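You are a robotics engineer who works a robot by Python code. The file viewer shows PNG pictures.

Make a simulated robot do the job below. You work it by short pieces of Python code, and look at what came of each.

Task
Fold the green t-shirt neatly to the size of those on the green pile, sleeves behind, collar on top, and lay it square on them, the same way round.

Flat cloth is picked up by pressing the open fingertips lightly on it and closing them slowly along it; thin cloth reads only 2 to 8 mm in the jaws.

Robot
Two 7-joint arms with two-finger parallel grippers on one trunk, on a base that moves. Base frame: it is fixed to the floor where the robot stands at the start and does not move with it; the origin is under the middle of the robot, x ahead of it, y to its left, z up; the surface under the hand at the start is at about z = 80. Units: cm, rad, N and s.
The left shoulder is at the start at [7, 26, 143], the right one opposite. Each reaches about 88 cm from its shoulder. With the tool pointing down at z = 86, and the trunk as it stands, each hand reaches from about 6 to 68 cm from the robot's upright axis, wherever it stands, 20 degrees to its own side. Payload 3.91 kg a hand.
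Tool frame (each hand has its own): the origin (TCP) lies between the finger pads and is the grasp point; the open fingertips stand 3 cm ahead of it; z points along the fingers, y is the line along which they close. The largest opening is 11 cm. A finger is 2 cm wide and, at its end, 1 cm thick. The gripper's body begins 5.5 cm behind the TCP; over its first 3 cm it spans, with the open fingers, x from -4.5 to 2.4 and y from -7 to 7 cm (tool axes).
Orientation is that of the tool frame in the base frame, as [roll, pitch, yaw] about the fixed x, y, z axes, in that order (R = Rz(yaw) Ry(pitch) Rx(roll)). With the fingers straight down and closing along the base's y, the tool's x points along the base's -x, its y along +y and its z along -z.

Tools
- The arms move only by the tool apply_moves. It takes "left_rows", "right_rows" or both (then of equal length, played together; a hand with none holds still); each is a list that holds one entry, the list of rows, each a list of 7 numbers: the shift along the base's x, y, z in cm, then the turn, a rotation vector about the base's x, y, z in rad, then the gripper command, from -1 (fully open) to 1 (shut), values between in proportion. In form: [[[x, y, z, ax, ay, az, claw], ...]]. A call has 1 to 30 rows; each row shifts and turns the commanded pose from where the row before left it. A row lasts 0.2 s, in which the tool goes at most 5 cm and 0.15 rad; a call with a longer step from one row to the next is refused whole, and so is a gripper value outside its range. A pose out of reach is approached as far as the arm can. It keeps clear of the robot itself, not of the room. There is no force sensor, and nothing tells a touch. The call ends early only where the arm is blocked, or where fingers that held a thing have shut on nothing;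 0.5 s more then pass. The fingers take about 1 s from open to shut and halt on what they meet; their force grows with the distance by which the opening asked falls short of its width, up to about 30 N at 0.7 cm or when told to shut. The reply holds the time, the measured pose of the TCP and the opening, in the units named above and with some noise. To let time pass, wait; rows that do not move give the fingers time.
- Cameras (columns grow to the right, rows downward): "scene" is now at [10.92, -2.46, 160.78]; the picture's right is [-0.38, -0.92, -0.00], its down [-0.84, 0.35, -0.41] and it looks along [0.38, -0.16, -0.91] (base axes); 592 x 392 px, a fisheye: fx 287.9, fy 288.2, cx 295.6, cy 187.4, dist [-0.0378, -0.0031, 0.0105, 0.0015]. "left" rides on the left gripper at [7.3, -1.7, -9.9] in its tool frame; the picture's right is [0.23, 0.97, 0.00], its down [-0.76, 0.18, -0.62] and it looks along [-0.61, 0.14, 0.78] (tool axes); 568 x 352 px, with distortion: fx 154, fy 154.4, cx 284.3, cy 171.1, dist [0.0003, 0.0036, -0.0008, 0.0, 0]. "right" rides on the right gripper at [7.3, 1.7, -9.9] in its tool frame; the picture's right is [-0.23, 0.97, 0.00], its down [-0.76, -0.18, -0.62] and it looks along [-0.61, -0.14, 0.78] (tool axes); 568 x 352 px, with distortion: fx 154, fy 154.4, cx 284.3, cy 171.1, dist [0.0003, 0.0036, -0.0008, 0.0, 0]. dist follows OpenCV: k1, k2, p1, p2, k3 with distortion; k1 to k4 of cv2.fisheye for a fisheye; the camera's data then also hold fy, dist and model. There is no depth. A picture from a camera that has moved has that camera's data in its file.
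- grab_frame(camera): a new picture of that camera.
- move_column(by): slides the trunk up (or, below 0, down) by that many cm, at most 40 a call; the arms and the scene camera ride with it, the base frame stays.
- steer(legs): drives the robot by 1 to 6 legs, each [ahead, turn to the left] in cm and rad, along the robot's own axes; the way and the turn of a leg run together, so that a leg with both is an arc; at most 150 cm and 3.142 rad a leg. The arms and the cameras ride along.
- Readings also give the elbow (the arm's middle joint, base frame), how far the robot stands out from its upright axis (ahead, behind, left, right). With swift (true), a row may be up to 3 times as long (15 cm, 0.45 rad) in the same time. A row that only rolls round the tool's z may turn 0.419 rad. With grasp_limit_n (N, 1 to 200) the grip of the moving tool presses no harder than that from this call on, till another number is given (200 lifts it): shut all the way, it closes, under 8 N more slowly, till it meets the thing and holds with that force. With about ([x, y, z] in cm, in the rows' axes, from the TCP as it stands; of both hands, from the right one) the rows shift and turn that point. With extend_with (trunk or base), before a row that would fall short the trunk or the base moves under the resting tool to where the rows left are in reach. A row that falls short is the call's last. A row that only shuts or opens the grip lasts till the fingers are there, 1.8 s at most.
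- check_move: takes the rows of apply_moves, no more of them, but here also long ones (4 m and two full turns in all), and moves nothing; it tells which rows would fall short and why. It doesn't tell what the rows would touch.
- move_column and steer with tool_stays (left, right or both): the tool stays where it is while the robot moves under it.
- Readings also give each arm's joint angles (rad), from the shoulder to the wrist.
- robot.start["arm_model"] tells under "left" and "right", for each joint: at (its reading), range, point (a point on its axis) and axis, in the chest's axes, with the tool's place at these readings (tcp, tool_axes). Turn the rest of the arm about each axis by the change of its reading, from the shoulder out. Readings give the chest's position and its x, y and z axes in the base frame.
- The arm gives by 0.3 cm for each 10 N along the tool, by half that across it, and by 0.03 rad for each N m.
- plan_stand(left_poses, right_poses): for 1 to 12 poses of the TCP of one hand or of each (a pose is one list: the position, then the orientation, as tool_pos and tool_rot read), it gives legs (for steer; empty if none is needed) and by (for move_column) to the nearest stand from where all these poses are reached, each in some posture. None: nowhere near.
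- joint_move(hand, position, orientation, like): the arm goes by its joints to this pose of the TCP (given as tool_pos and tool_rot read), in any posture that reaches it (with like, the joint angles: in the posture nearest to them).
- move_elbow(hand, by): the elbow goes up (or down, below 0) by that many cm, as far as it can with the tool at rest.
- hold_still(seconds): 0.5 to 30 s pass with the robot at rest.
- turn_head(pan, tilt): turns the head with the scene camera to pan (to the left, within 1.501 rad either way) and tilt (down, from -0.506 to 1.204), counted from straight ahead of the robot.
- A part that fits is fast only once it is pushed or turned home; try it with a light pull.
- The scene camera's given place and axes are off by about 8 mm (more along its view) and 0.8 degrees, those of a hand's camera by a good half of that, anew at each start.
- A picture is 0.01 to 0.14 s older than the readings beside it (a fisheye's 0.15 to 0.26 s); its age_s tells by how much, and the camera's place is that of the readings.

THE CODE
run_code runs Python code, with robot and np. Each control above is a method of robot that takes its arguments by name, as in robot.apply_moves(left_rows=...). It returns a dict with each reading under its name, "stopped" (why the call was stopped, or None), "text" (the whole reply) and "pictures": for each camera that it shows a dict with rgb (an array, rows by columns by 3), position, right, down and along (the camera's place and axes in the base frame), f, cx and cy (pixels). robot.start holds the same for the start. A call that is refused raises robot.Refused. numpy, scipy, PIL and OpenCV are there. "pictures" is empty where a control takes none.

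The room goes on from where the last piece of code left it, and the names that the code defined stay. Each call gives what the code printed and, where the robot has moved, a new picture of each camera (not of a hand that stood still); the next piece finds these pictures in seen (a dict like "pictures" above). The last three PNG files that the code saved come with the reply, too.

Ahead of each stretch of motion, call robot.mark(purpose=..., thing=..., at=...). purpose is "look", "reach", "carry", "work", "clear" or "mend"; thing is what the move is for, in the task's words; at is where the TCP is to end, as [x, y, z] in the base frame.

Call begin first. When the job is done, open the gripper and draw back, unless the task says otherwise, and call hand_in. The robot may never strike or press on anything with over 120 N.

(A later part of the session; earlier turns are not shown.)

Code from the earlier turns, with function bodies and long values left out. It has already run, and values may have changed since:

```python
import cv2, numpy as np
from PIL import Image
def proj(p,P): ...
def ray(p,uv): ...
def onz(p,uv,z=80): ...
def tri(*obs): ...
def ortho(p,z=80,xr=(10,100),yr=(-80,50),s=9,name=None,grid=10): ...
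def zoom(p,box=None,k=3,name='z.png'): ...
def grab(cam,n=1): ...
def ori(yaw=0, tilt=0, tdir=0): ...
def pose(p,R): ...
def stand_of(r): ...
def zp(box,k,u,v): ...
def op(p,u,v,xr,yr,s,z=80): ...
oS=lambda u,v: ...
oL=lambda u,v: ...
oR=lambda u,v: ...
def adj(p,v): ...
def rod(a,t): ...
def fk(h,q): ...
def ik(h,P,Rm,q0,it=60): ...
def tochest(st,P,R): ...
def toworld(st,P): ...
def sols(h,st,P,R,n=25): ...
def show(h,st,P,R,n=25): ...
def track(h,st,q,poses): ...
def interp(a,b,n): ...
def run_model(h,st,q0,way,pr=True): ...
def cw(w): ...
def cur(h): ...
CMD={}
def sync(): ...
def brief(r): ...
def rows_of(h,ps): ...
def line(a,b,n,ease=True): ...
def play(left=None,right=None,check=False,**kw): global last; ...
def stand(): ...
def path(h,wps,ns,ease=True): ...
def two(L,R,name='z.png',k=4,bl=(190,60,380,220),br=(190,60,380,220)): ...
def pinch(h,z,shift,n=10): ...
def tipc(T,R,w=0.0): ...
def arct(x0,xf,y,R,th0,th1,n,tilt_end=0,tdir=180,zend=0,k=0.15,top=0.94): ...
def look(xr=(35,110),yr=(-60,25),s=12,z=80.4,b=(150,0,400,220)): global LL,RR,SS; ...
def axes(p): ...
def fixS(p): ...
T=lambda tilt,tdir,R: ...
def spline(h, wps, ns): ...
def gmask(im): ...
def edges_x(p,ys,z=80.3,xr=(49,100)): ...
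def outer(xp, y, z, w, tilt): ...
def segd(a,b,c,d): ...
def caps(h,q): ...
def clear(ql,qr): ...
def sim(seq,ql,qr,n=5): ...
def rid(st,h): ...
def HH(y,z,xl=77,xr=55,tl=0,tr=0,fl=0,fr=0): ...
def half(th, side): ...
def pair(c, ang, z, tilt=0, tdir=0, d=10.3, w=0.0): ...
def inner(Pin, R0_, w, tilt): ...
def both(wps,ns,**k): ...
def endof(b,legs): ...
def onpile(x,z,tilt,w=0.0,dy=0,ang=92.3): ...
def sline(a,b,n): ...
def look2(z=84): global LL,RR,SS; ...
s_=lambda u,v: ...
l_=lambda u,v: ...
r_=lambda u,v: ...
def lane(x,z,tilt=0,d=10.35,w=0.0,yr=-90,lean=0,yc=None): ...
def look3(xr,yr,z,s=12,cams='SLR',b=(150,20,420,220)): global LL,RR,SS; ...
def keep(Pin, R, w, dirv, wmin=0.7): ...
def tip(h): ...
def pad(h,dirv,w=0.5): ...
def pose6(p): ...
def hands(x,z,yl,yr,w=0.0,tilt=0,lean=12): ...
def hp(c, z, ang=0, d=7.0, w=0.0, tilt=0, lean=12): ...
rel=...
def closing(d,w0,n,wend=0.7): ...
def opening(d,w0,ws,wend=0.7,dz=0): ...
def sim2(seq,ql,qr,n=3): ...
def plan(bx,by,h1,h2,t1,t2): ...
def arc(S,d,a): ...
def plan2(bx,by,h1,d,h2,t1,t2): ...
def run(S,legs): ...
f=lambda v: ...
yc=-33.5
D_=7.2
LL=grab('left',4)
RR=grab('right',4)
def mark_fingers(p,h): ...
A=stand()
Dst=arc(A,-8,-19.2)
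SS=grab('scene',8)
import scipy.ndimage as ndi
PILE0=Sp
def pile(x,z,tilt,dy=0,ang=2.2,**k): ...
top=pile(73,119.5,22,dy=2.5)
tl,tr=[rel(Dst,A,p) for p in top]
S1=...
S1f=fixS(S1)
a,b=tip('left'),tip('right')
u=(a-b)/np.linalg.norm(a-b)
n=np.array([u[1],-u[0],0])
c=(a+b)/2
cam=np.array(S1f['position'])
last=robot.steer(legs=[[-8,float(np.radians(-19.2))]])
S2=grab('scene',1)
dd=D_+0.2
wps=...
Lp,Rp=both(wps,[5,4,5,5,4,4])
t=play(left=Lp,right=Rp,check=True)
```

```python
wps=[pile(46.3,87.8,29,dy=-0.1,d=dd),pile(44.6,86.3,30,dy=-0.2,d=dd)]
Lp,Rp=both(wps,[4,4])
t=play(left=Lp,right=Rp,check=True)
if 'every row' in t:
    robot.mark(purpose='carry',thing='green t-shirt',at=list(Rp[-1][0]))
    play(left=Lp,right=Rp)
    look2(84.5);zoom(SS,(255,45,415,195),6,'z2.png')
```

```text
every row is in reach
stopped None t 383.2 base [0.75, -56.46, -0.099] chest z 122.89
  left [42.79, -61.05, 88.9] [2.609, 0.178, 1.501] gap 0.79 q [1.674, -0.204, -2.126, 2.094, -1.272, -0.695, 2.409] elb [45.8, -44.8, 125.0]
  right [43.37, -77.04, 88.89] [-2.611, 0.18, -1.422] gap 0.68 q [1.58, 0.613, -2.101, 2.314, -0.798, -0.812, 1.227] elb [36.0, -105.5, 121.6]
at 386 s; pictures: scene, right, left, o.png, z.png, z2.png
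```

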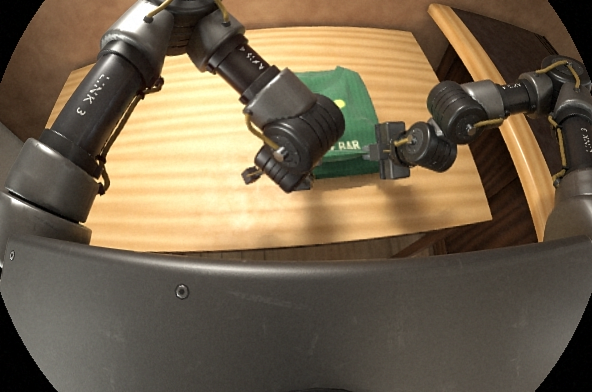

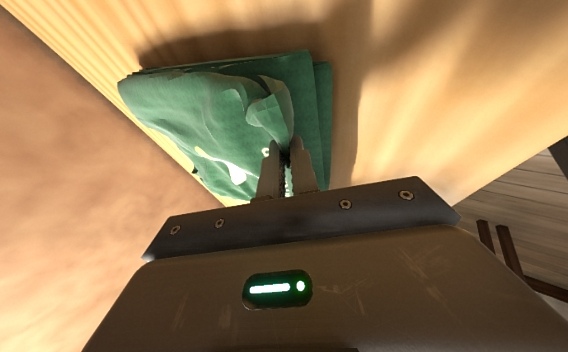

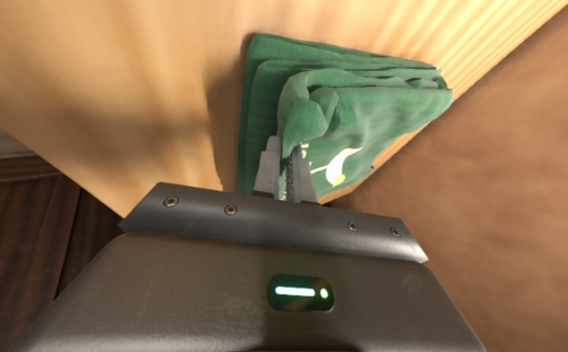

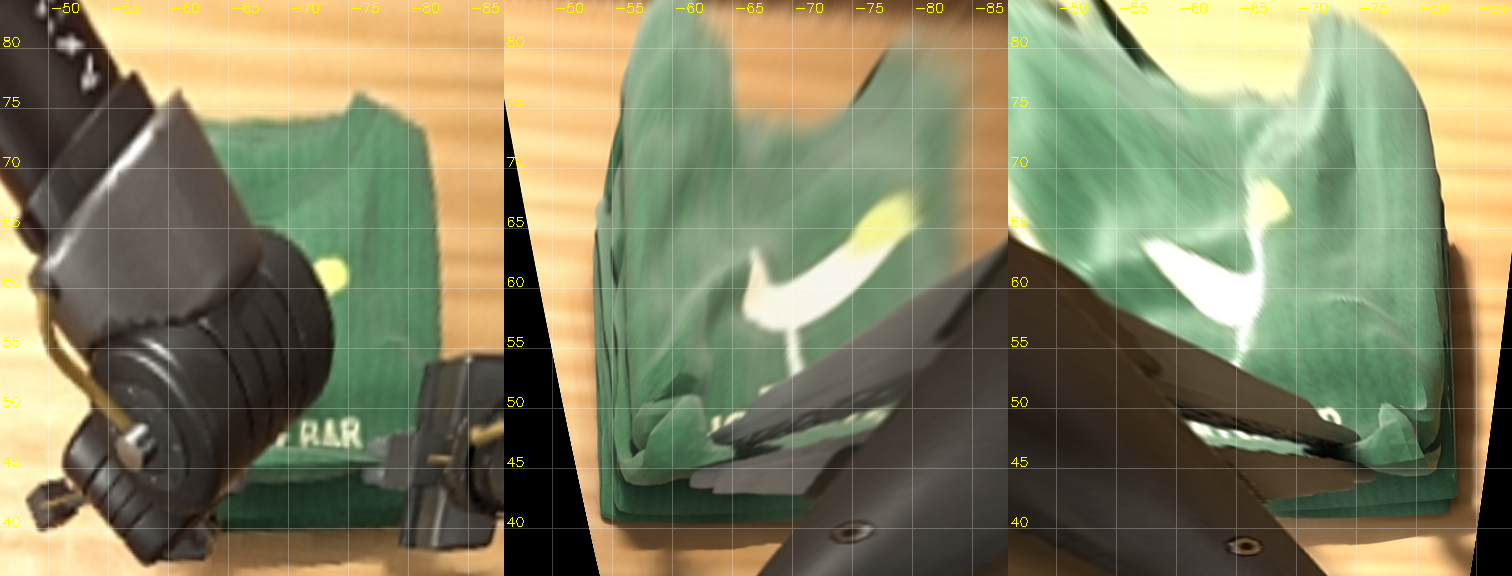

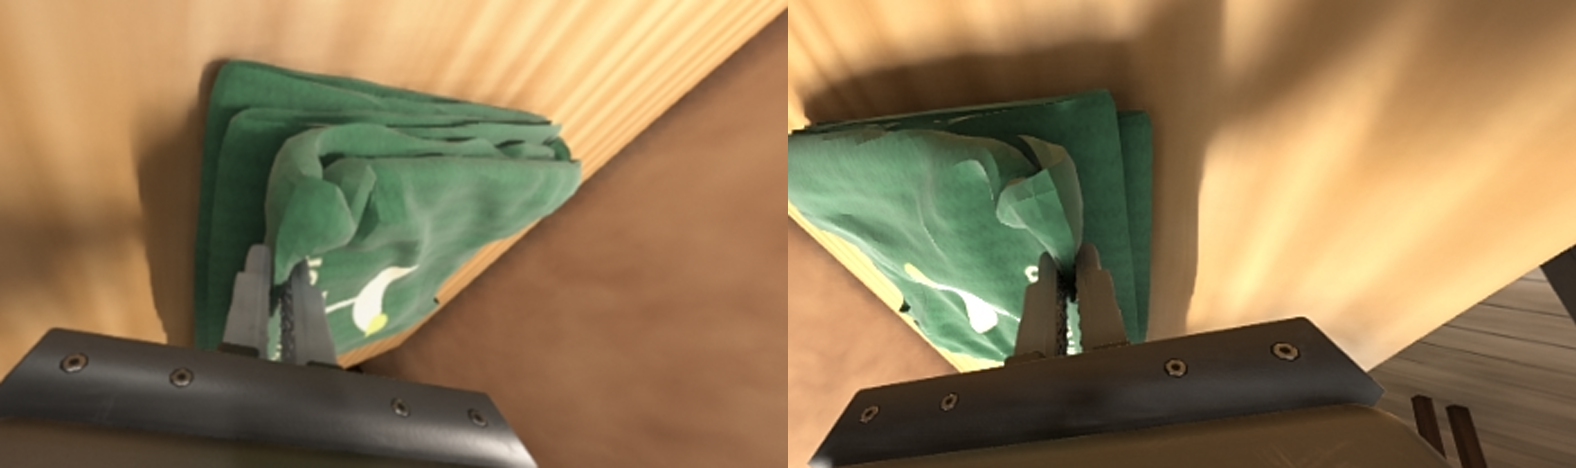

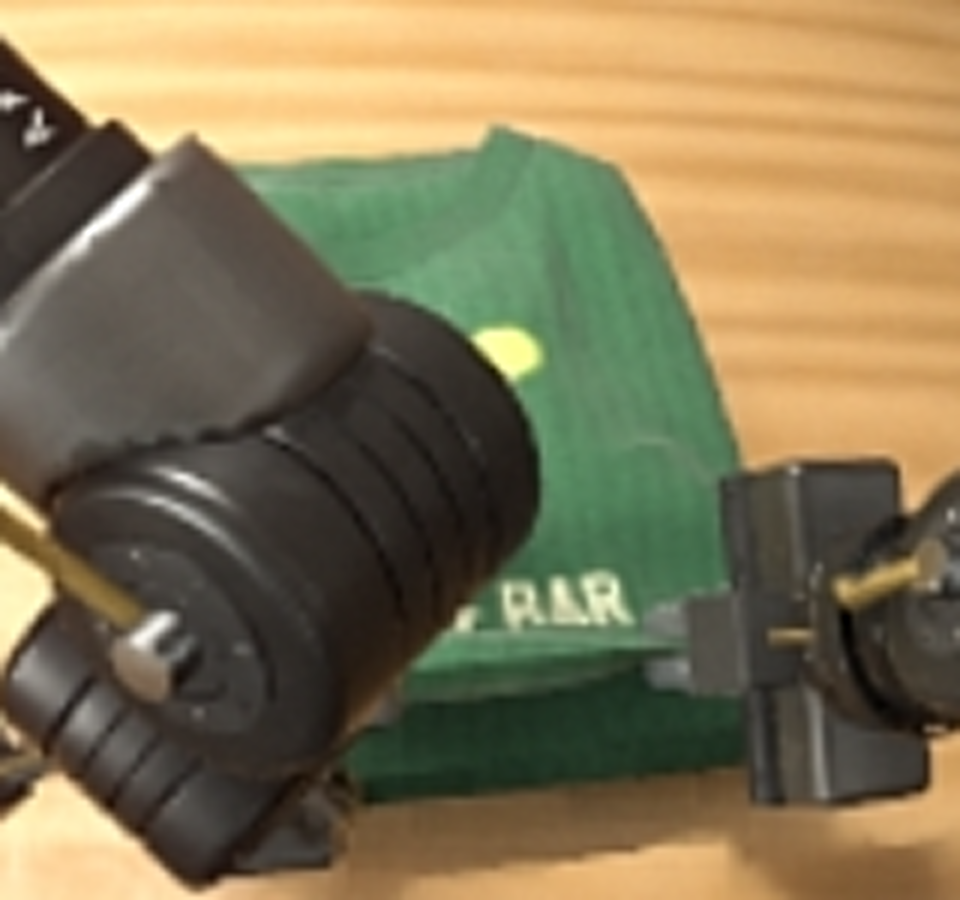

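```python
ql=np.array(last['left_joint angles']);qr=np.array(last['right_joint angles']);A=stand()
def lay(tilt,x=44.4,z=85.6,w=0.0,lean=12): return pile(x,z,tilt,dy=-0.2,d=dd,w=w,lean=lean)
for back,tr in[(0,0),(0,10),(0,20),(-6,0),(-10,0),(-13,0),(-6,10),(-10,8)]:
    B=arc(A,back,0);B=B[:3]+(A[3]+tr,)
    print('---',back,tr)
    sim([(A,CMD['left'],CMD['right']),(B,CMD['left'],CMD['right']),(B,)+lay(45),(B,)+lay(60),(B,)+lay(60,39.5,87.5)],ql,qr)
zoom(LL,(225,40,400,200),5,'z1.png');zoom(RR,(170,40,345,200),5,'z2.png')
```

```text
--- 0 0
[  1 -56  -6 -20] [ 43 -61  89] err 0.0 0.0 clr [10.  13.5] L [ 1.7 -0.2 -2.1  2.1 -1.3 -0.7  2.4] R [ 1.6  0.6 -2.1  2.3 -0.8 -0.8  1.2] ez 125 122
[  1 -56  -6 -20] [ 43 -61  89] err 0.0 0.0 clr [10.  13.5] L [ 1.7 -0.2 -2.1  2.1 -1.3 -0.7  2.4] R [ 1.6  0.6 -2.1  2.3 -0.8 -0.8  1.2] ez 125 122
[  1 -56  -6 -20] [ 42 -61  88] err 2.4 0.0 clr [10.   9.2] L [ 1.6 -0.4 -2.3  2.1 -1.4 -0.9  2.7] R [ 1.1  0.8 -1.9  2.3 -0.2 -1.2  0.3] ez 123 110
[  1 -56  -6 -20] [ 42 -61  87] err 7.9 0.0 clr [10.4  8.3] L [ 1.6 -0.4 -2.4  2.  -1.4 -1.1  2.6] R [ 0.4  0.8 -1.4  2.3  0.8 -0.9 -1.1] ez 120 95
[  1 -56  -6 -20] [ 37 -61  89] err 11.3 0.0 clr [10.9  3.3] L [ 1.6 -0.4 -2.3  2.1 -1.4 -1.   2.7] R [ 0.1  0.7 -1.3  2.5  1.1 -0.9 -1.5] ez 123 93
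--- 0 10
[  1 -56  -6 -20] [ 43 -61  89] err 0.0 0.0 clr [10.  13.5] L [ 1.7 -0.2 -2.1  2.1 -1.3 -0.7  2.4] R [ 1.6  0.6 -2.1  2.3 -0.8 -0.8  1.2] ez 125 122
[  1 -56  -6 -10] [ 43 -61  89] err 0.0 0.0 clr [10.  13.6] L [ 1.4 -0.2 -2.3  1.9 -1.1 -0.9  2.2] R [ 1.3  0.6 -2.1  2.1 -0.4 -0.9  0.8] ez 126 122
[  1 -56  -6 -10] [ 42 -61  88] err 0.6 0.0 clr [9.1 9.9] L [ 1.3 -0.4 -2.4  1.8 -1.4 -1.1  2.6] R [ 1.   0.7 -2.2  2.1  0.5 -1.  -0.2] ez 122 115
[  1 -56  -6 -10] [ 42 -61  87] err 12.5 0.0 clr [ 9.  10.3] L [ 1.2 -0.4 -2.5  1.6 -1.4 -1.3  2.6] R [ 0.8  0.6 -2.2  2.   1.2 -0.8 -0.8] ez 119 109
[  1 -56  -6 -10] [ 37 -61  89] err 14.7 0.0 clr [ 8.5 10.4] L [ 1.2 -0.4 -2.5  1.7 -1.4 -1.2  2.5] R [ 0.6  0.7 -2.2  2.1  1.4 -0.7 -1.1] ez 119 107
--- 0 20
[  1 -56  -6 -20] [ 43 -61  89] err 0.0 0.0 clr [10.  13.5] L [ 1.7 -0.2 -2.1  2.1 -1.3 -0.7  2.4] R [ 1.6  0.6 -2.1  2.3 -0.8 -0.8  1.2] ez 125 122
[  1 -56  -6   0] [ 43 -61  89] err 0.0 0.0 clr [10.  13.6] L [ 1.2 -0.2 -2.4  1.6 -0.7 -0.9  1.8] R [ 1.1  0.6 -2.1  1.8 -0.1 -0.8  0.4] ez 129 125
[  1 -56  -6   0] [ 42 -61  88] err 0.0 0.0 clr [10.  16.2] L [ 1.1 -0.2 -2.5  1.5 -0.9 -1.2  1.9] R [ 0.9  0.6 -2.3  1.7  0.6 -0.8 -0.1] ez 124 121
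[  1 -56  -6   0] [ 42 -61  87] err 0.0 0.0 clr [10.  14.9] L [ 0.9 -0.3 -2.4  1.3 -1.  -1.5  1.9] R [ 0.7  0.5 -2.4  1.6  1.1 -0.7 -0.4] ez 119 116
[  1 -56  -6   0] [ 37 -61  89] err 0.0 0.0 clr [10.  13.5] L [ 0.8 -0.1 -2.2  1.5 -1.2 -1.8  1.8] R [ 0.7  0.5 -2.4  1.7  1.4 -0.7 -0.6] ez 115 115
--- -6 0
[  1 -56  -6 -20] [ 43 -61  89] err 0.0 0.0 clr [10.  13.5] L [ 1.7 -0.2 -2.1  2.1 -1.3 -0.7  2.4] R [ 1.6  0.6 -2.1  2.3 -0.8 -0.8  1.2] ez 125 122
[ -5 -56  -6 -20] [ 43 -61  89] err 0.0 0.0 clr [10.  14.8] L [ 1.7 -0.1 -2.1  1.9 -1.1 -0.7  2.1] R [ 1.6  0.6 -2.1  2.1 -0.7 -0.6  1.1] ez 125 122
[ -5 -56  -6 -20] [ 42 -61  88] err 0.0 0.0 clr [10.  14.2] L [ 1.6 -0.3 -2.3  1.9 -1.4 -0.9  2.5] R [ 1.4  0.7 -2.   2.2 -0.3 -1.   0.5] ez 122 115
[ -5 -56  -6 -20] [ 42 -61  87] err 4.0 0.0 clr [ 9.8 12.6] L [ 1.6 -0.4 -2.4  1.9 -1.4 -1.1  2.6] R [ 1.   0.8 -2.   2.2  0.8 -1.  -0.6] ez 120 105
[ -5 -56  -6 -20] [ 37 -61  89] err 7.4 0.0 clr [10.3  9.1] L [ 1.6 -0.4 -2.4  2.  -1.4 -1.   2.6] R [ 0.8  0.8 -1.9  2.3  1.2 -1.  -1.1] ez 123 101
--- -10 0
[  1 -56  -6 -20] [ 43 -61  89] err 0.0 0.0 clr [10.  13.5] L [ 1.7 -0.2 -2.1  2.1 -1.3 -0.7  2.4] R [ 1.6  0.6 -2.1  2.3 -0.8 -0.8  1.2] ez 125 122
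[ -9 -55  -6 -20] [ 43 -61  89] err 0.0 0.0 clr [10.  15.6] L [ 1.7 -0.  -2.1  1.8 -1.  -0.6  1.9] R [ 1.6  0.6 -2.   2.  -0.7 -0.5  1. ] ez 125 122
[ -9 -55  -6 -20] [ 42 -61  88] err 0.0 0.0 clr [10. 19.] L [ 1.6 -0.2 -2.2  1.8 -1.2 -0.9  2.2] R [ 1.4  0.7 -2.1  2.1 -0.3 -0.9  0.6] ez 122 117
[ -9 -55  -6 -20] [ 42 -61  87] err 1.3 0.0 clr [ 9.5 14.8] L [ 1.6 -0.4 -2.4  1.8 -1.4 -1.1  2.5] R [ 1.2  0.7 -2.1  2.1  0.6 -0.9 -0.3] ez 120 110
[ -9 -55  -6 -20] [ 37 -61  89] err 4.8 0.0 clr [ 9.7 13.3] L [ 1.6 -0.4 -2.4  1.9 -1.4 -1.   2.6] R [ 1.   0.8 -2.1  2.2  0.9 -1.  -0.6] ez 122 107
--- -13 0
[  1 -56  -6 -20] [ 43 -61  89] err 0.0 0.0 clr [10.  13.5] L [ 1.7 -0.2 -2.1  2.1 -1.3 -0.7  2.4] R [ 1.6  0.6 -2.1  2.3 -0.8 -0.8  1.2] ez 125 122
[-12 -55  -6 -20] [ 43 -61  89] err 0.0 0.0 clr [10.  16.2] L [ 1.7 -0.  -2.1  1.7 -1.  -0.5  1.7] R [ 1.6  0.6 -2.   1.9 -0.7 -0.5  0.9] ez 124 122
[-12 -55  -6 -20] [ 42 -61  88] err 0.0 0.0 clr [10. 22.] L [ 1.6 -0.1 -2.2  1.8 -1.1 -0.9  1.9] R [ 1.4  0.7 -2.1  2.  -0.3 -0.8  0.6] ez 122 118
[-12 -55  -6 -20] [ 42 -61  87] err 0.0 0.0 clr [10.  18.2] L [ 1.5 -0.3 -2.3  1.7 -1.4 -1.1  2.3] R [ 1.2  0.7 -2.1  2.   0.5 -0.9 -0.1] ez 118 112
[-12 -55  -6 -20] [ 37 -61  89] err 2.8 0.0 clr [ 9.4 14.5] L [ 1.6 -0.4 -2.4  1.8 -1.4 -1.   2.6] R [ 1.2  0.8 -2.2  2.2  0.7 -1.  -0.4] ez 122 110
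--- -6 10
[  1 -56  -6 -20] [ 43 -61  89] err 0.0 0.0 clr [10.  13.5] L [ 1.7 -0.2 -2.1  2.1 -1.3 -0.7  2.4] R [ 1.6  0.6 -2.1  2.3 -0.8 -0.8  1.2] ez 125 122
[ -5 -56  -6 -10] [ 43 -61  89] err 0.0 0.0 clr [10.  14.8] L [ 1.5 -0.1 -2.2  1.7 -0.9 -0.8  1.8] R [ 1.3  0.6 -2.1  1.9 -0.5 -0.7  0.8] ez 127 124
[ -5 -56  -6 -10] [ 42 -61  88] err 0.0 0.0 clr [10.  16.7] L [ 1.3 -0.2 -2.3  1.7 -1.1 -1.1  2.1] R [ 1.2  0.7 -2.2  1.9  0.2 -0.9  0.2] ez 123 119
[ -5 -56  -6 -10] [ 42 -61  87] err 0.0 0.0 clr [ 9.7 15.1] L [ 1.  -0.1 -2.   1.6 -1.4 -1.6  2. ] R [ 1.   0.6 -2.3  1.9  1.  -0.8 -0.4] ez 112 113
[ -5 -56  -6 -10] [ 37 -61  89] err 0.0 0.0 clr [10.  12.1] L [ 0.8  0.  -1.7  1.7 -1.4 -1.9  1.5] R [ 0.9  0.6 -2.3  2.   1.2 -0.8 -0.7] ez 105 111
--- -10 8
[  1 -56  -6 -20] [ 43 -61  89] err 0.0 0.0 clr [10.  13.5] L [ 1.7 -0.2 -2.1  2.1 -1.3 -0.7  2.4] R [ 1.6  0.6 -2.1  2.3 -0.8 -0.8  1.2] ez 125 122
[ -9 -55  -6 -12] [ 43 -61  89] err 0.0 0.0 clr [10.  15.6] L [ 1.5 -0.  -2.2  1.7 -0.8 -0.7  1.7] R [ 1.4  0.6 -2.1  1.8 -0.5 -0.6  0.8] ez 126 124
[ -9 -55  -6 -12] [ 42 -61  88] err 0.0 0.0 clr [10. 20.] L [ 1.4 -0.1 -2.3  1.7 -1.  -1.   1.9] R [ 1.2  0.6 -2.1  1.9  0.  -0.8  0.3] ez 123 119
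[ -9 -55  -6 -12] [ 42 -61  87] err 0.0 0.0 clr [10. 18.] L [ 1.2 -0.2 -2.3  1.6 -1.3 -1.4  2.1] R [ 1.1  0.6 -2.3  1.8  0.8 -0.8 -0.2] ez 117 114
[ -9 -55  -6 -12] [ 37 -61  89] err 0.0 0.0 clr [10.  13.9] L [ 0.9  0.  -1.7  1.7 -1.4 -1.8  1.6] R [ 1.   0.7 -2.3  2.   1.  -0.9 -0.5] ez 106 113
at 386 s; pictures: z1.png, z2.png
```

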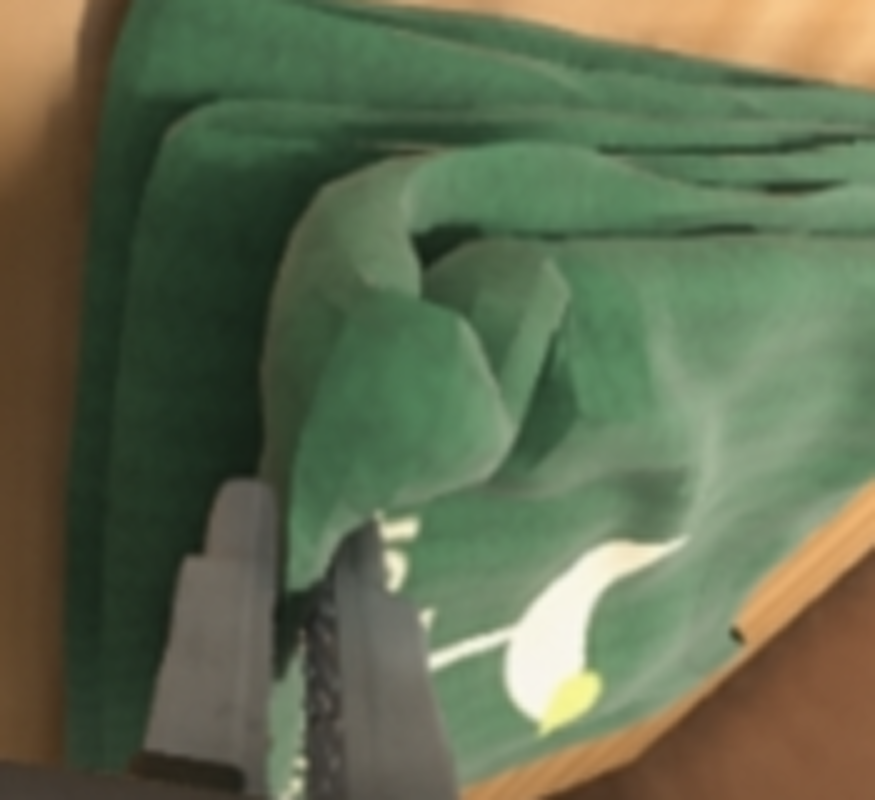

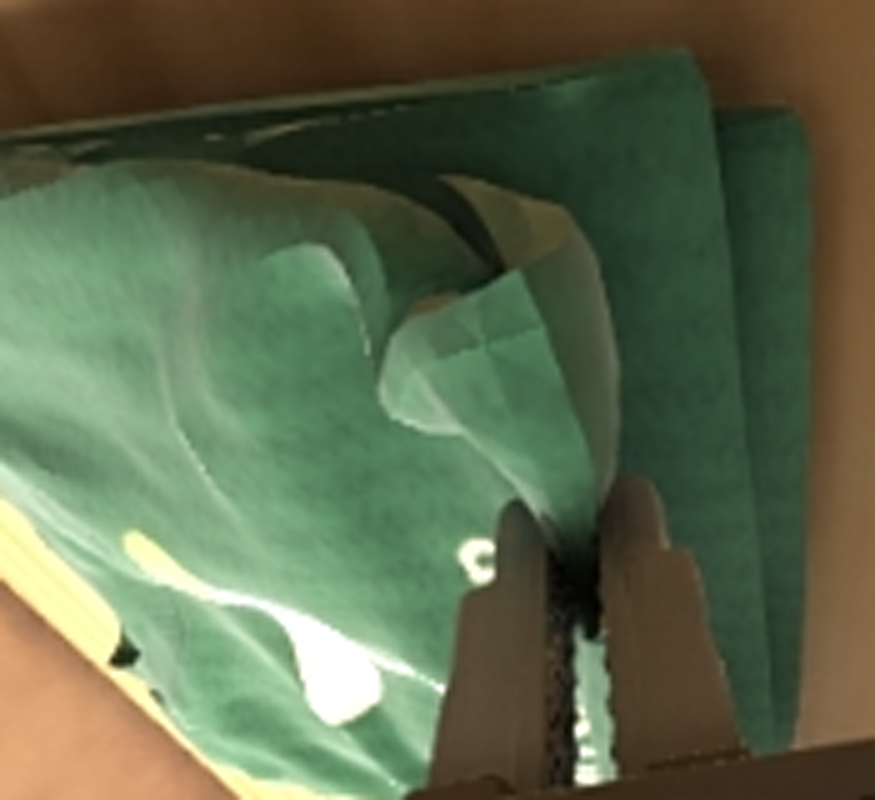

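```python
robot.mark(purpose='carry',thing='green t-shirt',at=list(lay(60)[1][0]))
keepC=dict(CMD)
last=robot.move_column(by=20,tool_stays='both');sync();brief(last)
if last['stopped']:print(last['text'])
for h in('left','right'):print(h,'drift',np.round(CMD[h][0]-keepC[h][0],2))
Lp,Rp=both([lay(46,44.4,86.0),lay(60,44.4,85.6)],[4,4])
t=play(left=Lp,right=Rp,check=True)
if 'every row' in t and not last['stopped']:
    play(left=Lp,right=Rp)
    look2(84.5);zoom(LL,(215,40,440,200),4,'z1.png');zoom(RR,(130,40,355,200),4,'z2.png')
```

```text
stopped None t 390.4 base [0.75, -56.46, -0.099] chest z 142.89
  left [42.75, -61.01, 88.87] [2.611, 0.178, 1.501] gap 0.79 q [1.255, -0.199, -2.452, 1.606, -0.735, -0.894, 1.866] elb [43.5, -43.8, 129.2]
  right [43.36, -77.04, 88.82] [-2.613, 0.18, -1.422] gap 0.68 q [1.063, 0.595, -2.155, 1.81, -0.087, -0.782, 0.45] elb [31.3, -104.6, 125.5]
left drift [-0.08 -0.05  0.03]
right drift [-0.08 -0.05 -0.02]
every row is in reach
stopped None t 392.6 base [0.75, -56.46, -0.099] chest z 142.81
  left [41.55, -61.04, 87.12] [2.08, 0.108, 1.428] gap 0.77 q [0.935, -0.206, -2.44, 1.4, -0.759, -1.567, 1.681] elb [37.4, -43.5, 119.2]
  right [42.17, -77.05, 87.12] [-2.082, 0.108, -1.353] gap 0.68 q [0.625, 0.559, -2.136, 1.59, 1.052, -0.614, -0.506] elb [21.9, -102.4, 114.7]
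at 394 s; pictures: scene, right, left, z.png, z1.png, z2.png
```

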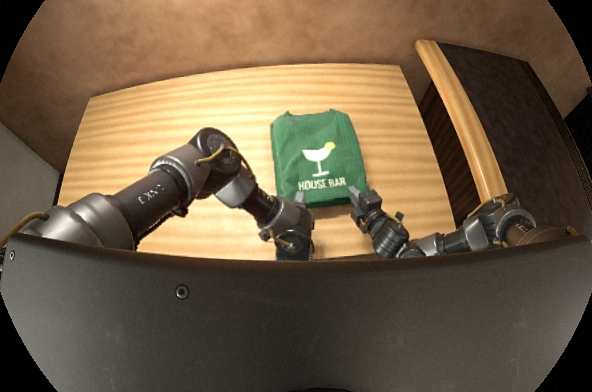

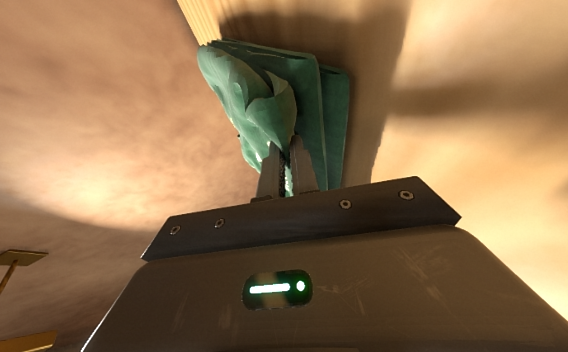

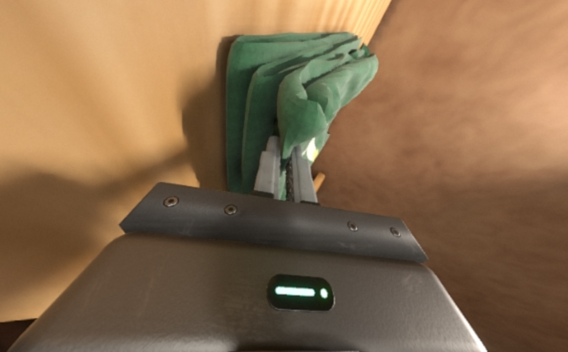

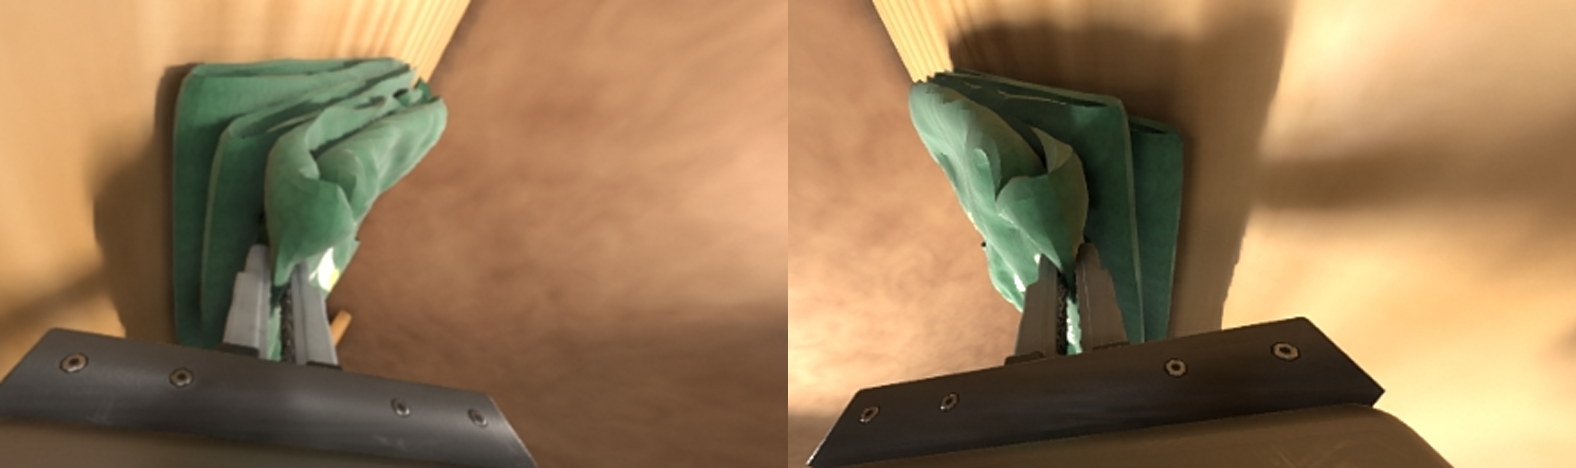

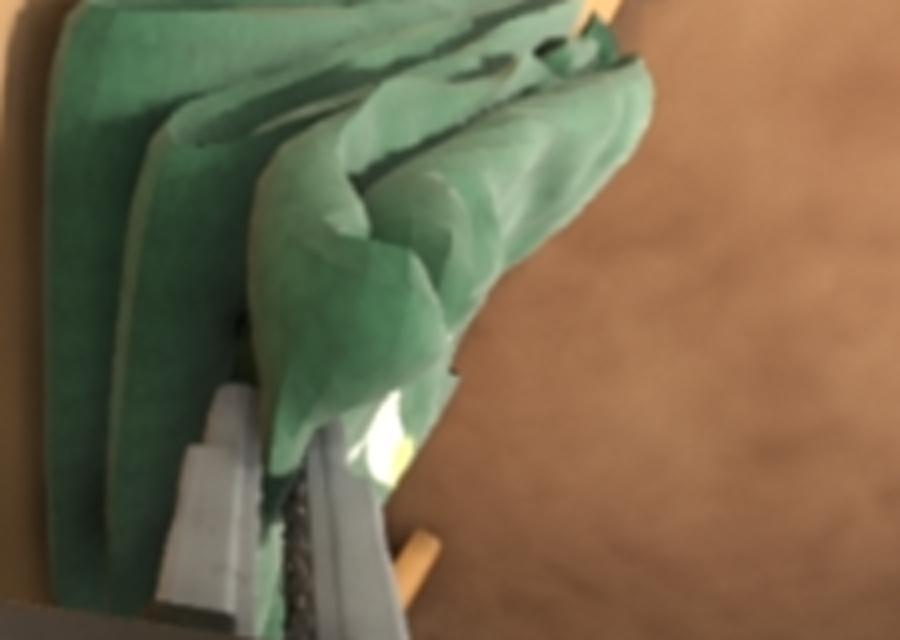

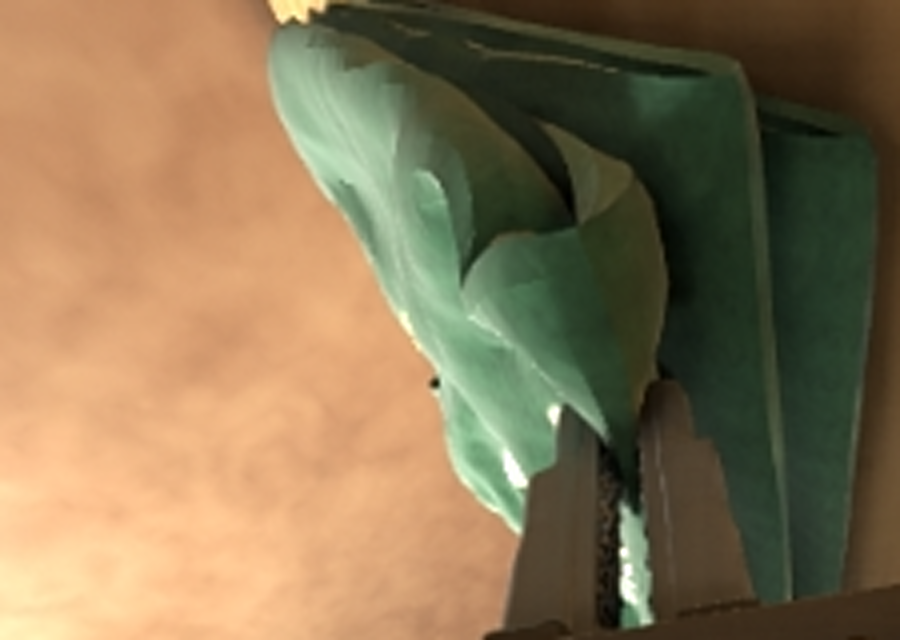

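```python
SS=grab('scene',8);Sp=fixS(SS)
a=ortho(Sp,z=85,xr=(34,82),yr=(-90,-48),s=18,grid=5);b=ortho(PILE0,z=83.2,xr=(34,82),yr=(-90,-48),s=18,grid=5)
Image.fromarray(np.hstack([a,b])).save('o.png');zoom(SS,(255,100,395,230),7,'z2.png')
```

```text
at 394 s; pictures: o.png, z2.png
```

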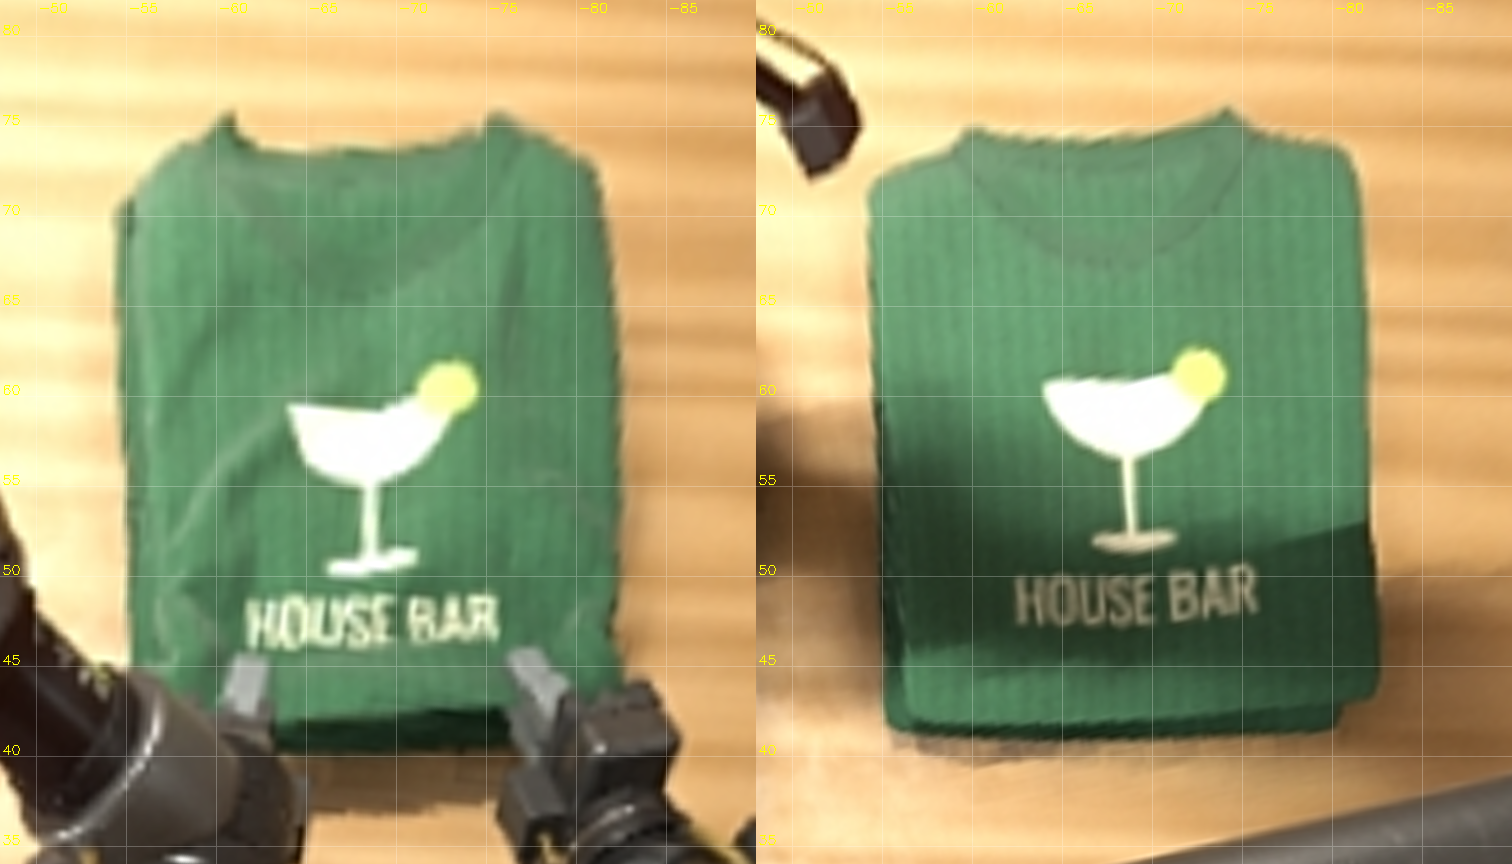

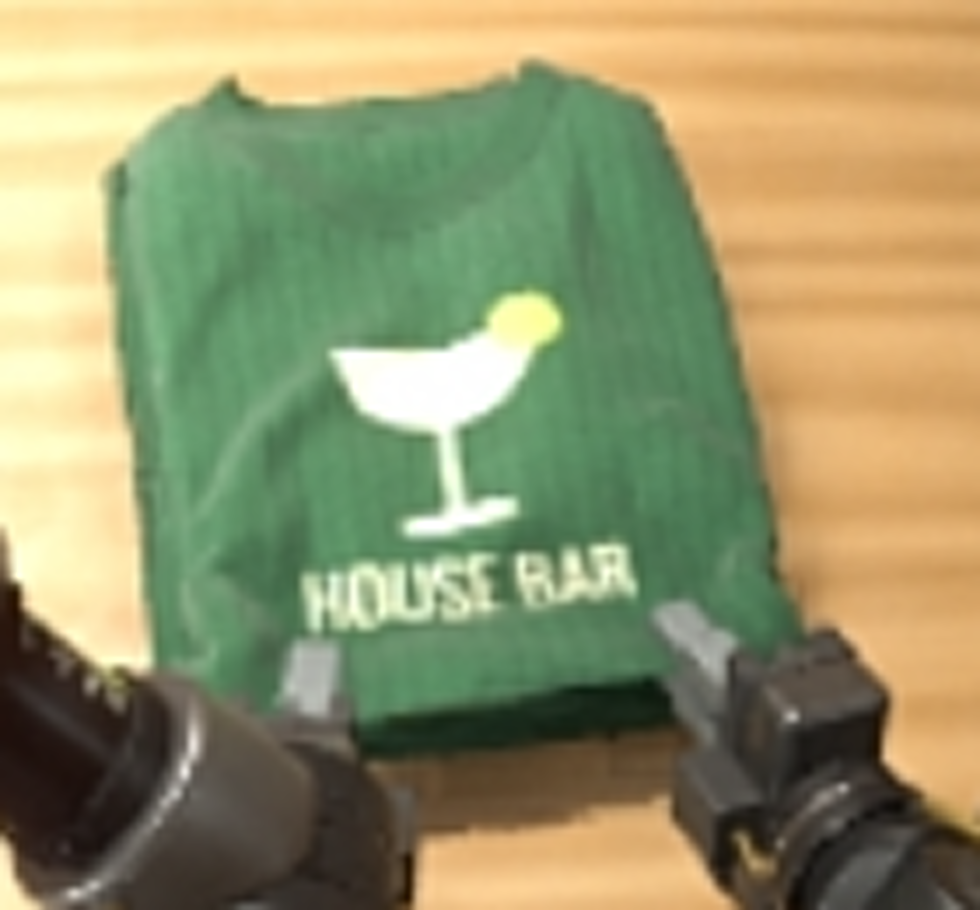

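```python
out={}
for h in('left','right'):
    R=CMD[h][1];pn=pad(h,(-1,0,0),0.75)
    out[h]=[keep(pn+np.array(d),R,w,(-1,0,0),0.75) for d,w in zip([(0,0,0),(0,0,0),(0,0,0),(-0.2,0,0),(-1.2,0,0.05),(-2.8,-0.05,0.15),(-4.6,-0.1,0.4)],[1.3,2.2,3.0,3.4,3.4,3.4,3.4])]
C0=dict(CMD)
for h in out:CMD[h]=out[h][-1]
l2,r2=both([pile(37,90.5,53,d=8,w=4.5),pile(34,101,38,dy=3,d=12,w=8)],[3,6])
CMD.update(C0)
Lp=out['left']+l2;Rp=out['right']+r2
ql=np.array(last['left_joint angles']);qr=np.array(last['right_joint angles']);A=stand()
sim([(A,CMD['left'],CMD['right'])]+[(A,Lp[i],Rp[i]) for i in(3,6,9,12,15)],ql,qr)
t=play(left=Lp,right=Rp,check=True)
if 'every row' in t:
    robot.mark(purpose='clear',thing='green t-shirt',at=list(Rp[-1][0]))
    play(left=Lp,right=Rp)
    SS=grab('scene',8);Sp=fixS(SS);LL=grab('left',3);RR=grab('right',3)
    a=ortho(Sp,z=85,xr=(34,82),yr=(-90,-48),s=18,grid=5);b=ortho(PILE0,z=83.2,xr=(34,82),yr=(-90,-48),s=18,grid=5)
    Image.fromarray(np.hstack([a,b])).save('o.png');zoom(SS,(255,100,395,230),7,'z2.png');two(LL,RR,k=3,bl=(150,20,420,230),br=(150,20,420,230))
```

```text
[  1 -56  -6   0] [ 42 -61  87] err 0.0 0.0 clr [10.  15.5] L [ 0.9 -0.2 -2.4  1.4 -0.8 -1.6  1.7] R [ 0.6  0.6 -2.1  1.6  1.  -0.6 -0.5] ez 119 115
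[  1 -56  -6   0] [ 42 -61  88] err 0.0 0.0 clr [10.  15.6] L [ 1.  -0.2 -2.4  1.4 -0.8 -1.6  1.7] R [ 0.7  0.6 -2.1  1.6  1.  -0.6 -0.5] ez 120 115
[  1 -56  -6   0] [ 38 -61  89] err 0.0 0.0 clr [10.  14.2] L [ 0.9 -0.1 -2.3  1.5 -0.8 -1.7  1.6] R [ 0.6  0.6 -2.2  1.7  1.2 -0.6 -0.7] ez 117 114
[  1 -56  -6   0] [ 34 -60  92] err 0.0 0.0 clr [10.3 11.2] L [ 0.8  0.  -2.1  1.8 -0.9 -1.8  1.4] R [ 0.6  0.7 -2.2  2.   1.2 -0.7 -0.8] ez 115 116
[  1 -56  -6   0] [ 33 -58  97] err 0.0 0.0 clr [11.8  6.1] L [ 0.7  0.2 -1.8  2.  -0.8 -1.9  1.1] R [ 0.7  0.8 -2.2  2.2  1.2 -0.9 -0.9] ez 113 119
[  1 -56  -6   0] [ 32 -54 103] err 0.0 0.0 clr [15.2  0.4] L [ 0.5  0.4 -1.4  2.4 -0.5 -1.9  0.5] R [ 0.8  0.8 -2.1  2.5  1.2 -1.2 -1. ] ez 111 121
every row is in reach
stopped None t 397.7 base [0.75, -56.46, -0.099] chest z 142.92
  left [31.75, -53.52, 103.35] [2.464, 0.168, 1.482] gap 7.96 q [0.469, 0.377, -1.459, 2.356, -0.557, -1.876, 0.518] elb [28.1, -21.7, 110.7]
  right [32.65, -78.84, 103.39] [-2.463, 0.164, -1.403] gap 7.96 q [0.627, 0.834, -1.969, 2.487, 1.152, -1.162, -1.052] elb [18.1, -110.4, 119.9]
at 398 s; pictures: scene, right, left, o.png, z2.png, z.png
```

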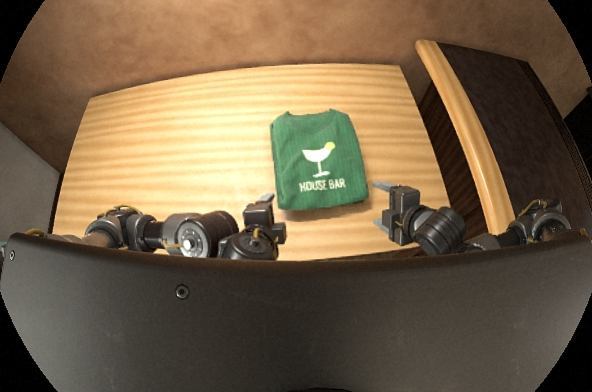

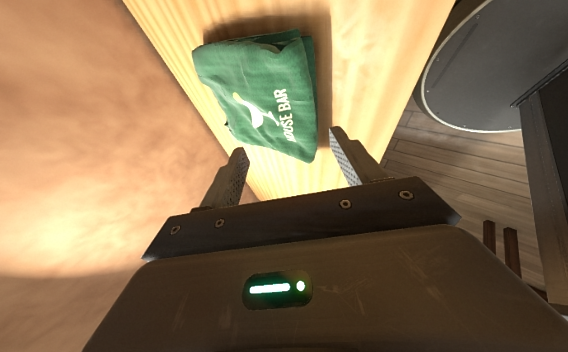

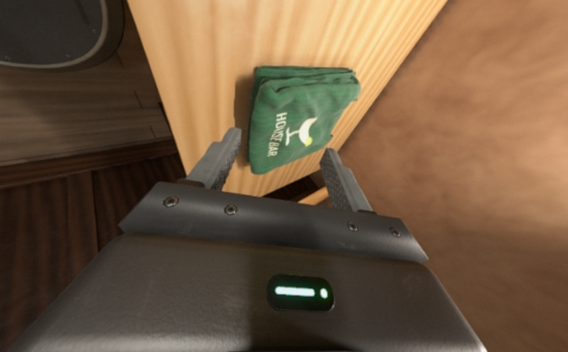

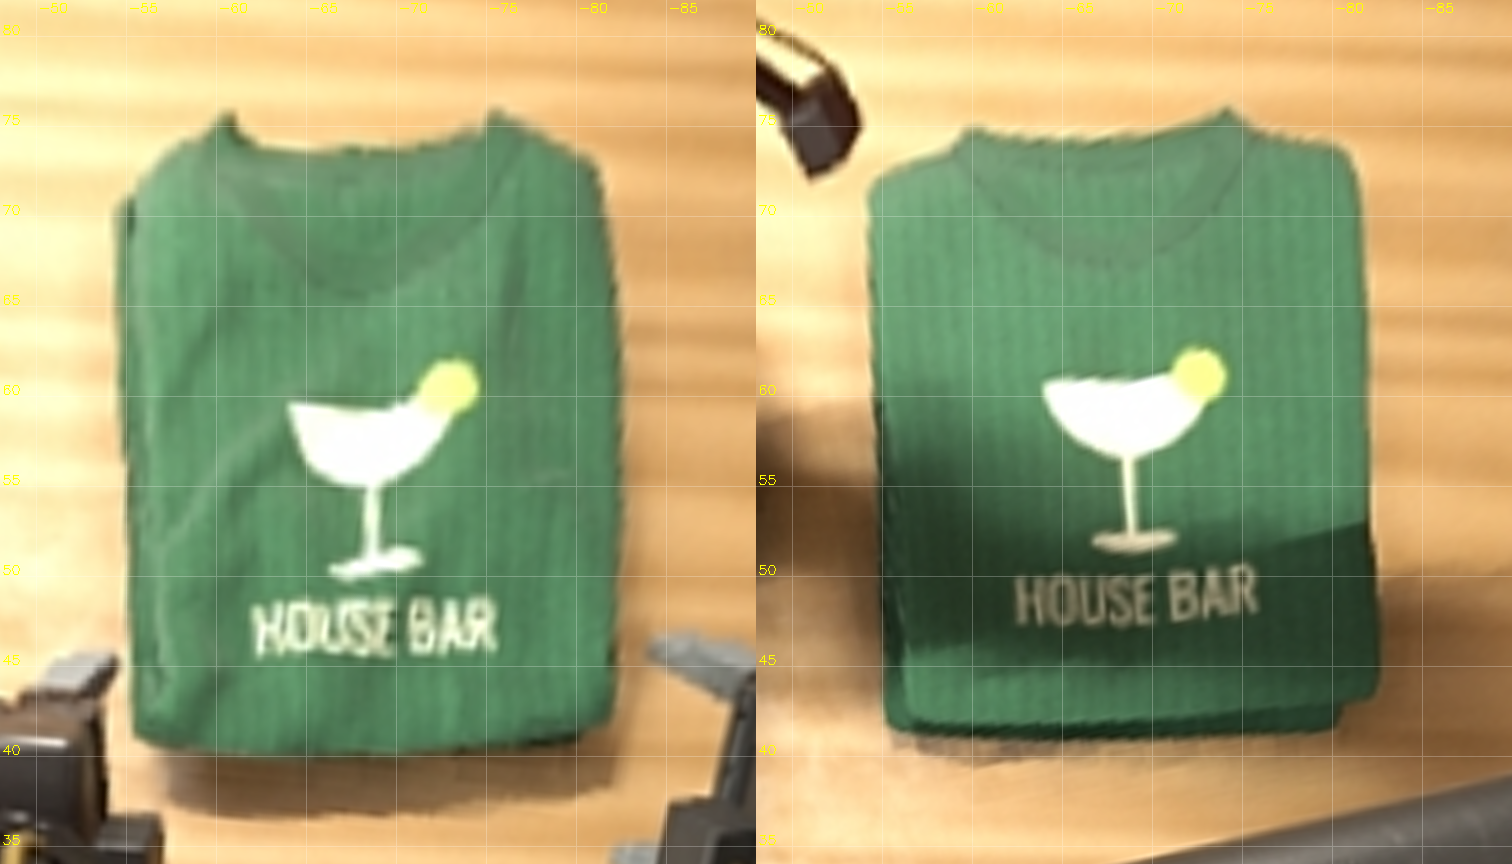

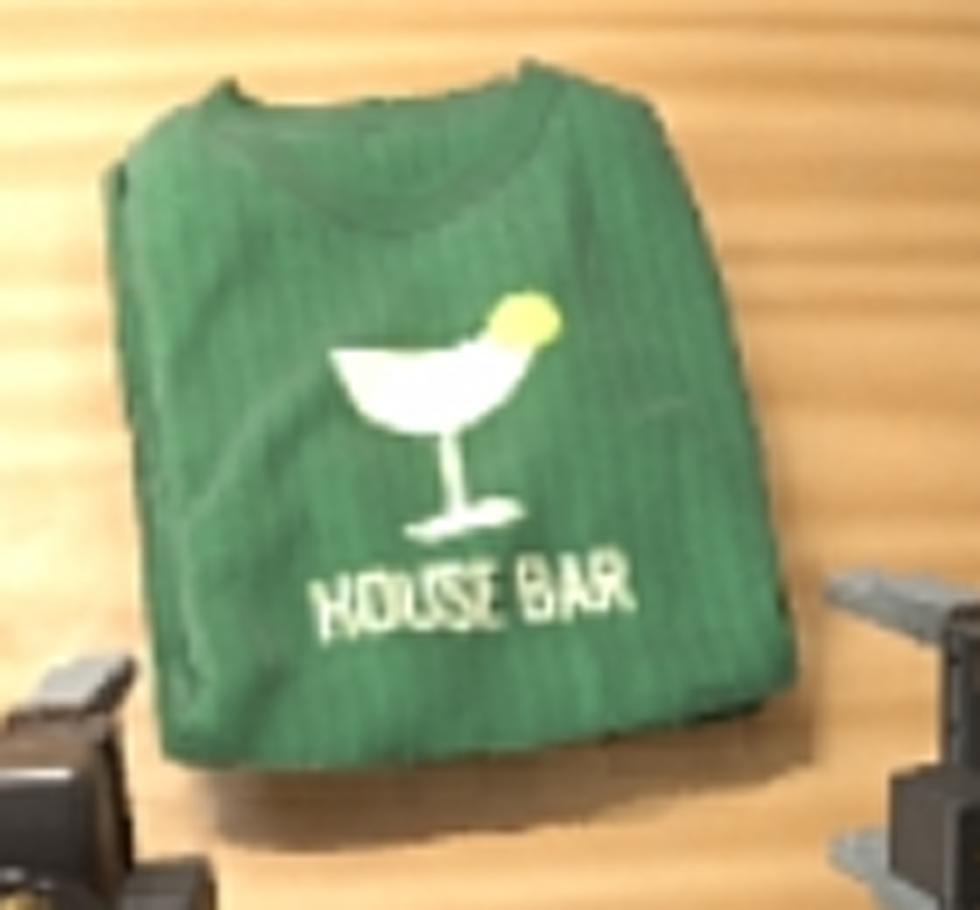

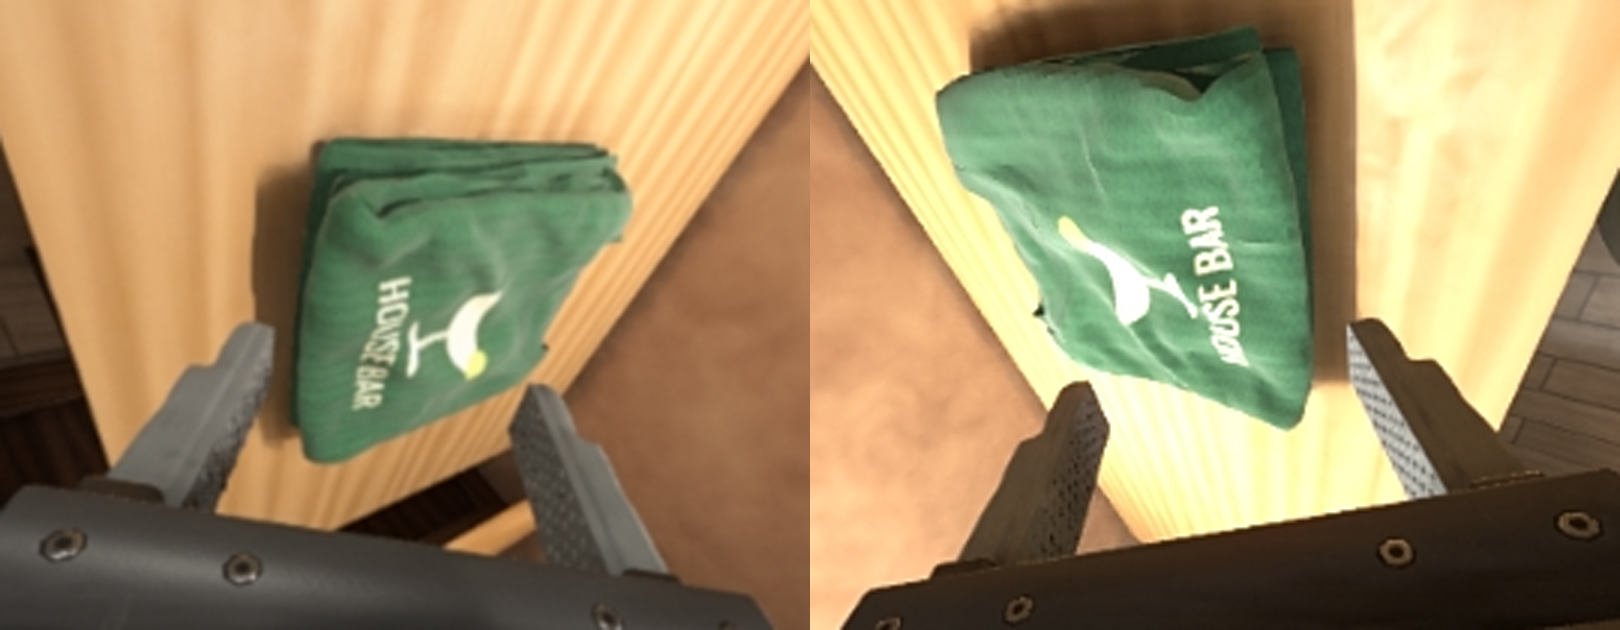

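```python
LL=grab('left',8);RR=grab('right',8);SS=grab('scene',8);Sp=fixS(SS)
def outline(p,z):
    raw=ortho(p,z=z,xr=(34,84),yr=(-90,-48),s=20,grid=0).astype(float)
    m=(raw[...,1]-raw[...,0])>6
    m=ndi.binary_fill_holes(ndi.binary_opening(ndi.binary_closing(m,iterations=4),iterations=3));lab,n=ndi.label(m);m=lab==lab[480,420]
    i,j=np.where(m);P=np.c_[84-i/20,-48-j/20].astype(np.float32)
    return cv2.minAreaRect(P),P.mean(0),m.sum()/400
print('now ',outline(Sp,84.5));print('pile',outline(PILE0,83.2))
def blob(p,roi,test):
    im=p['rgb'].astype(float);m=test(im);k=np.zeros_like(m);k[roi[1]:roi[3],roi[0]:roi[2]]=True;m&=k
    i,j=np.where(m);return np.array([j.mean(),i.mean()]),len(i)
lime=lambda im:(im[...,0]>150)&(im[...,1]-im[...,2]>55)&(im[...,1]>im[...,0]+3)&(im[...,1]-im[...,0]<50)
us=blob(SS,(320,138,340,155),lime);ul=blob(LL,(300,132,318,152),lime);print(us,ul)
zoom(LL,(240,55,370,185),7,'z1.png');zoom(RR,(180,20,330,170),6,'z2.png')
Image.fromarray(np.hstack([ortho(p,z=85,xr=(36,84),yr=(-88,-48),s=14,grid=5) for p in (Sp,LL,RR)])).save('o.png')
```

```text
now  (((57.978424072265625, -68.54081726074219), (35.50345993041992, 28.096467971801758), 0.9093661308288574), array([ 57.48596, -68.52076], dtype=float32), np.float64(916.775))
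pile (((58.2654914855957, -68.31407928466797), (34.38071823120117, 27.529502868652344), 1.8943028450012207), array([ 57.777714, -68.315956], dtype=float32), np.float64(890.0025))
(array([329.97297297, 145.08108108]), 37) (array([309.21428571, 141.46428571]), 28)
at 398 s; pictures: z1.png, z2.png, o.png
```

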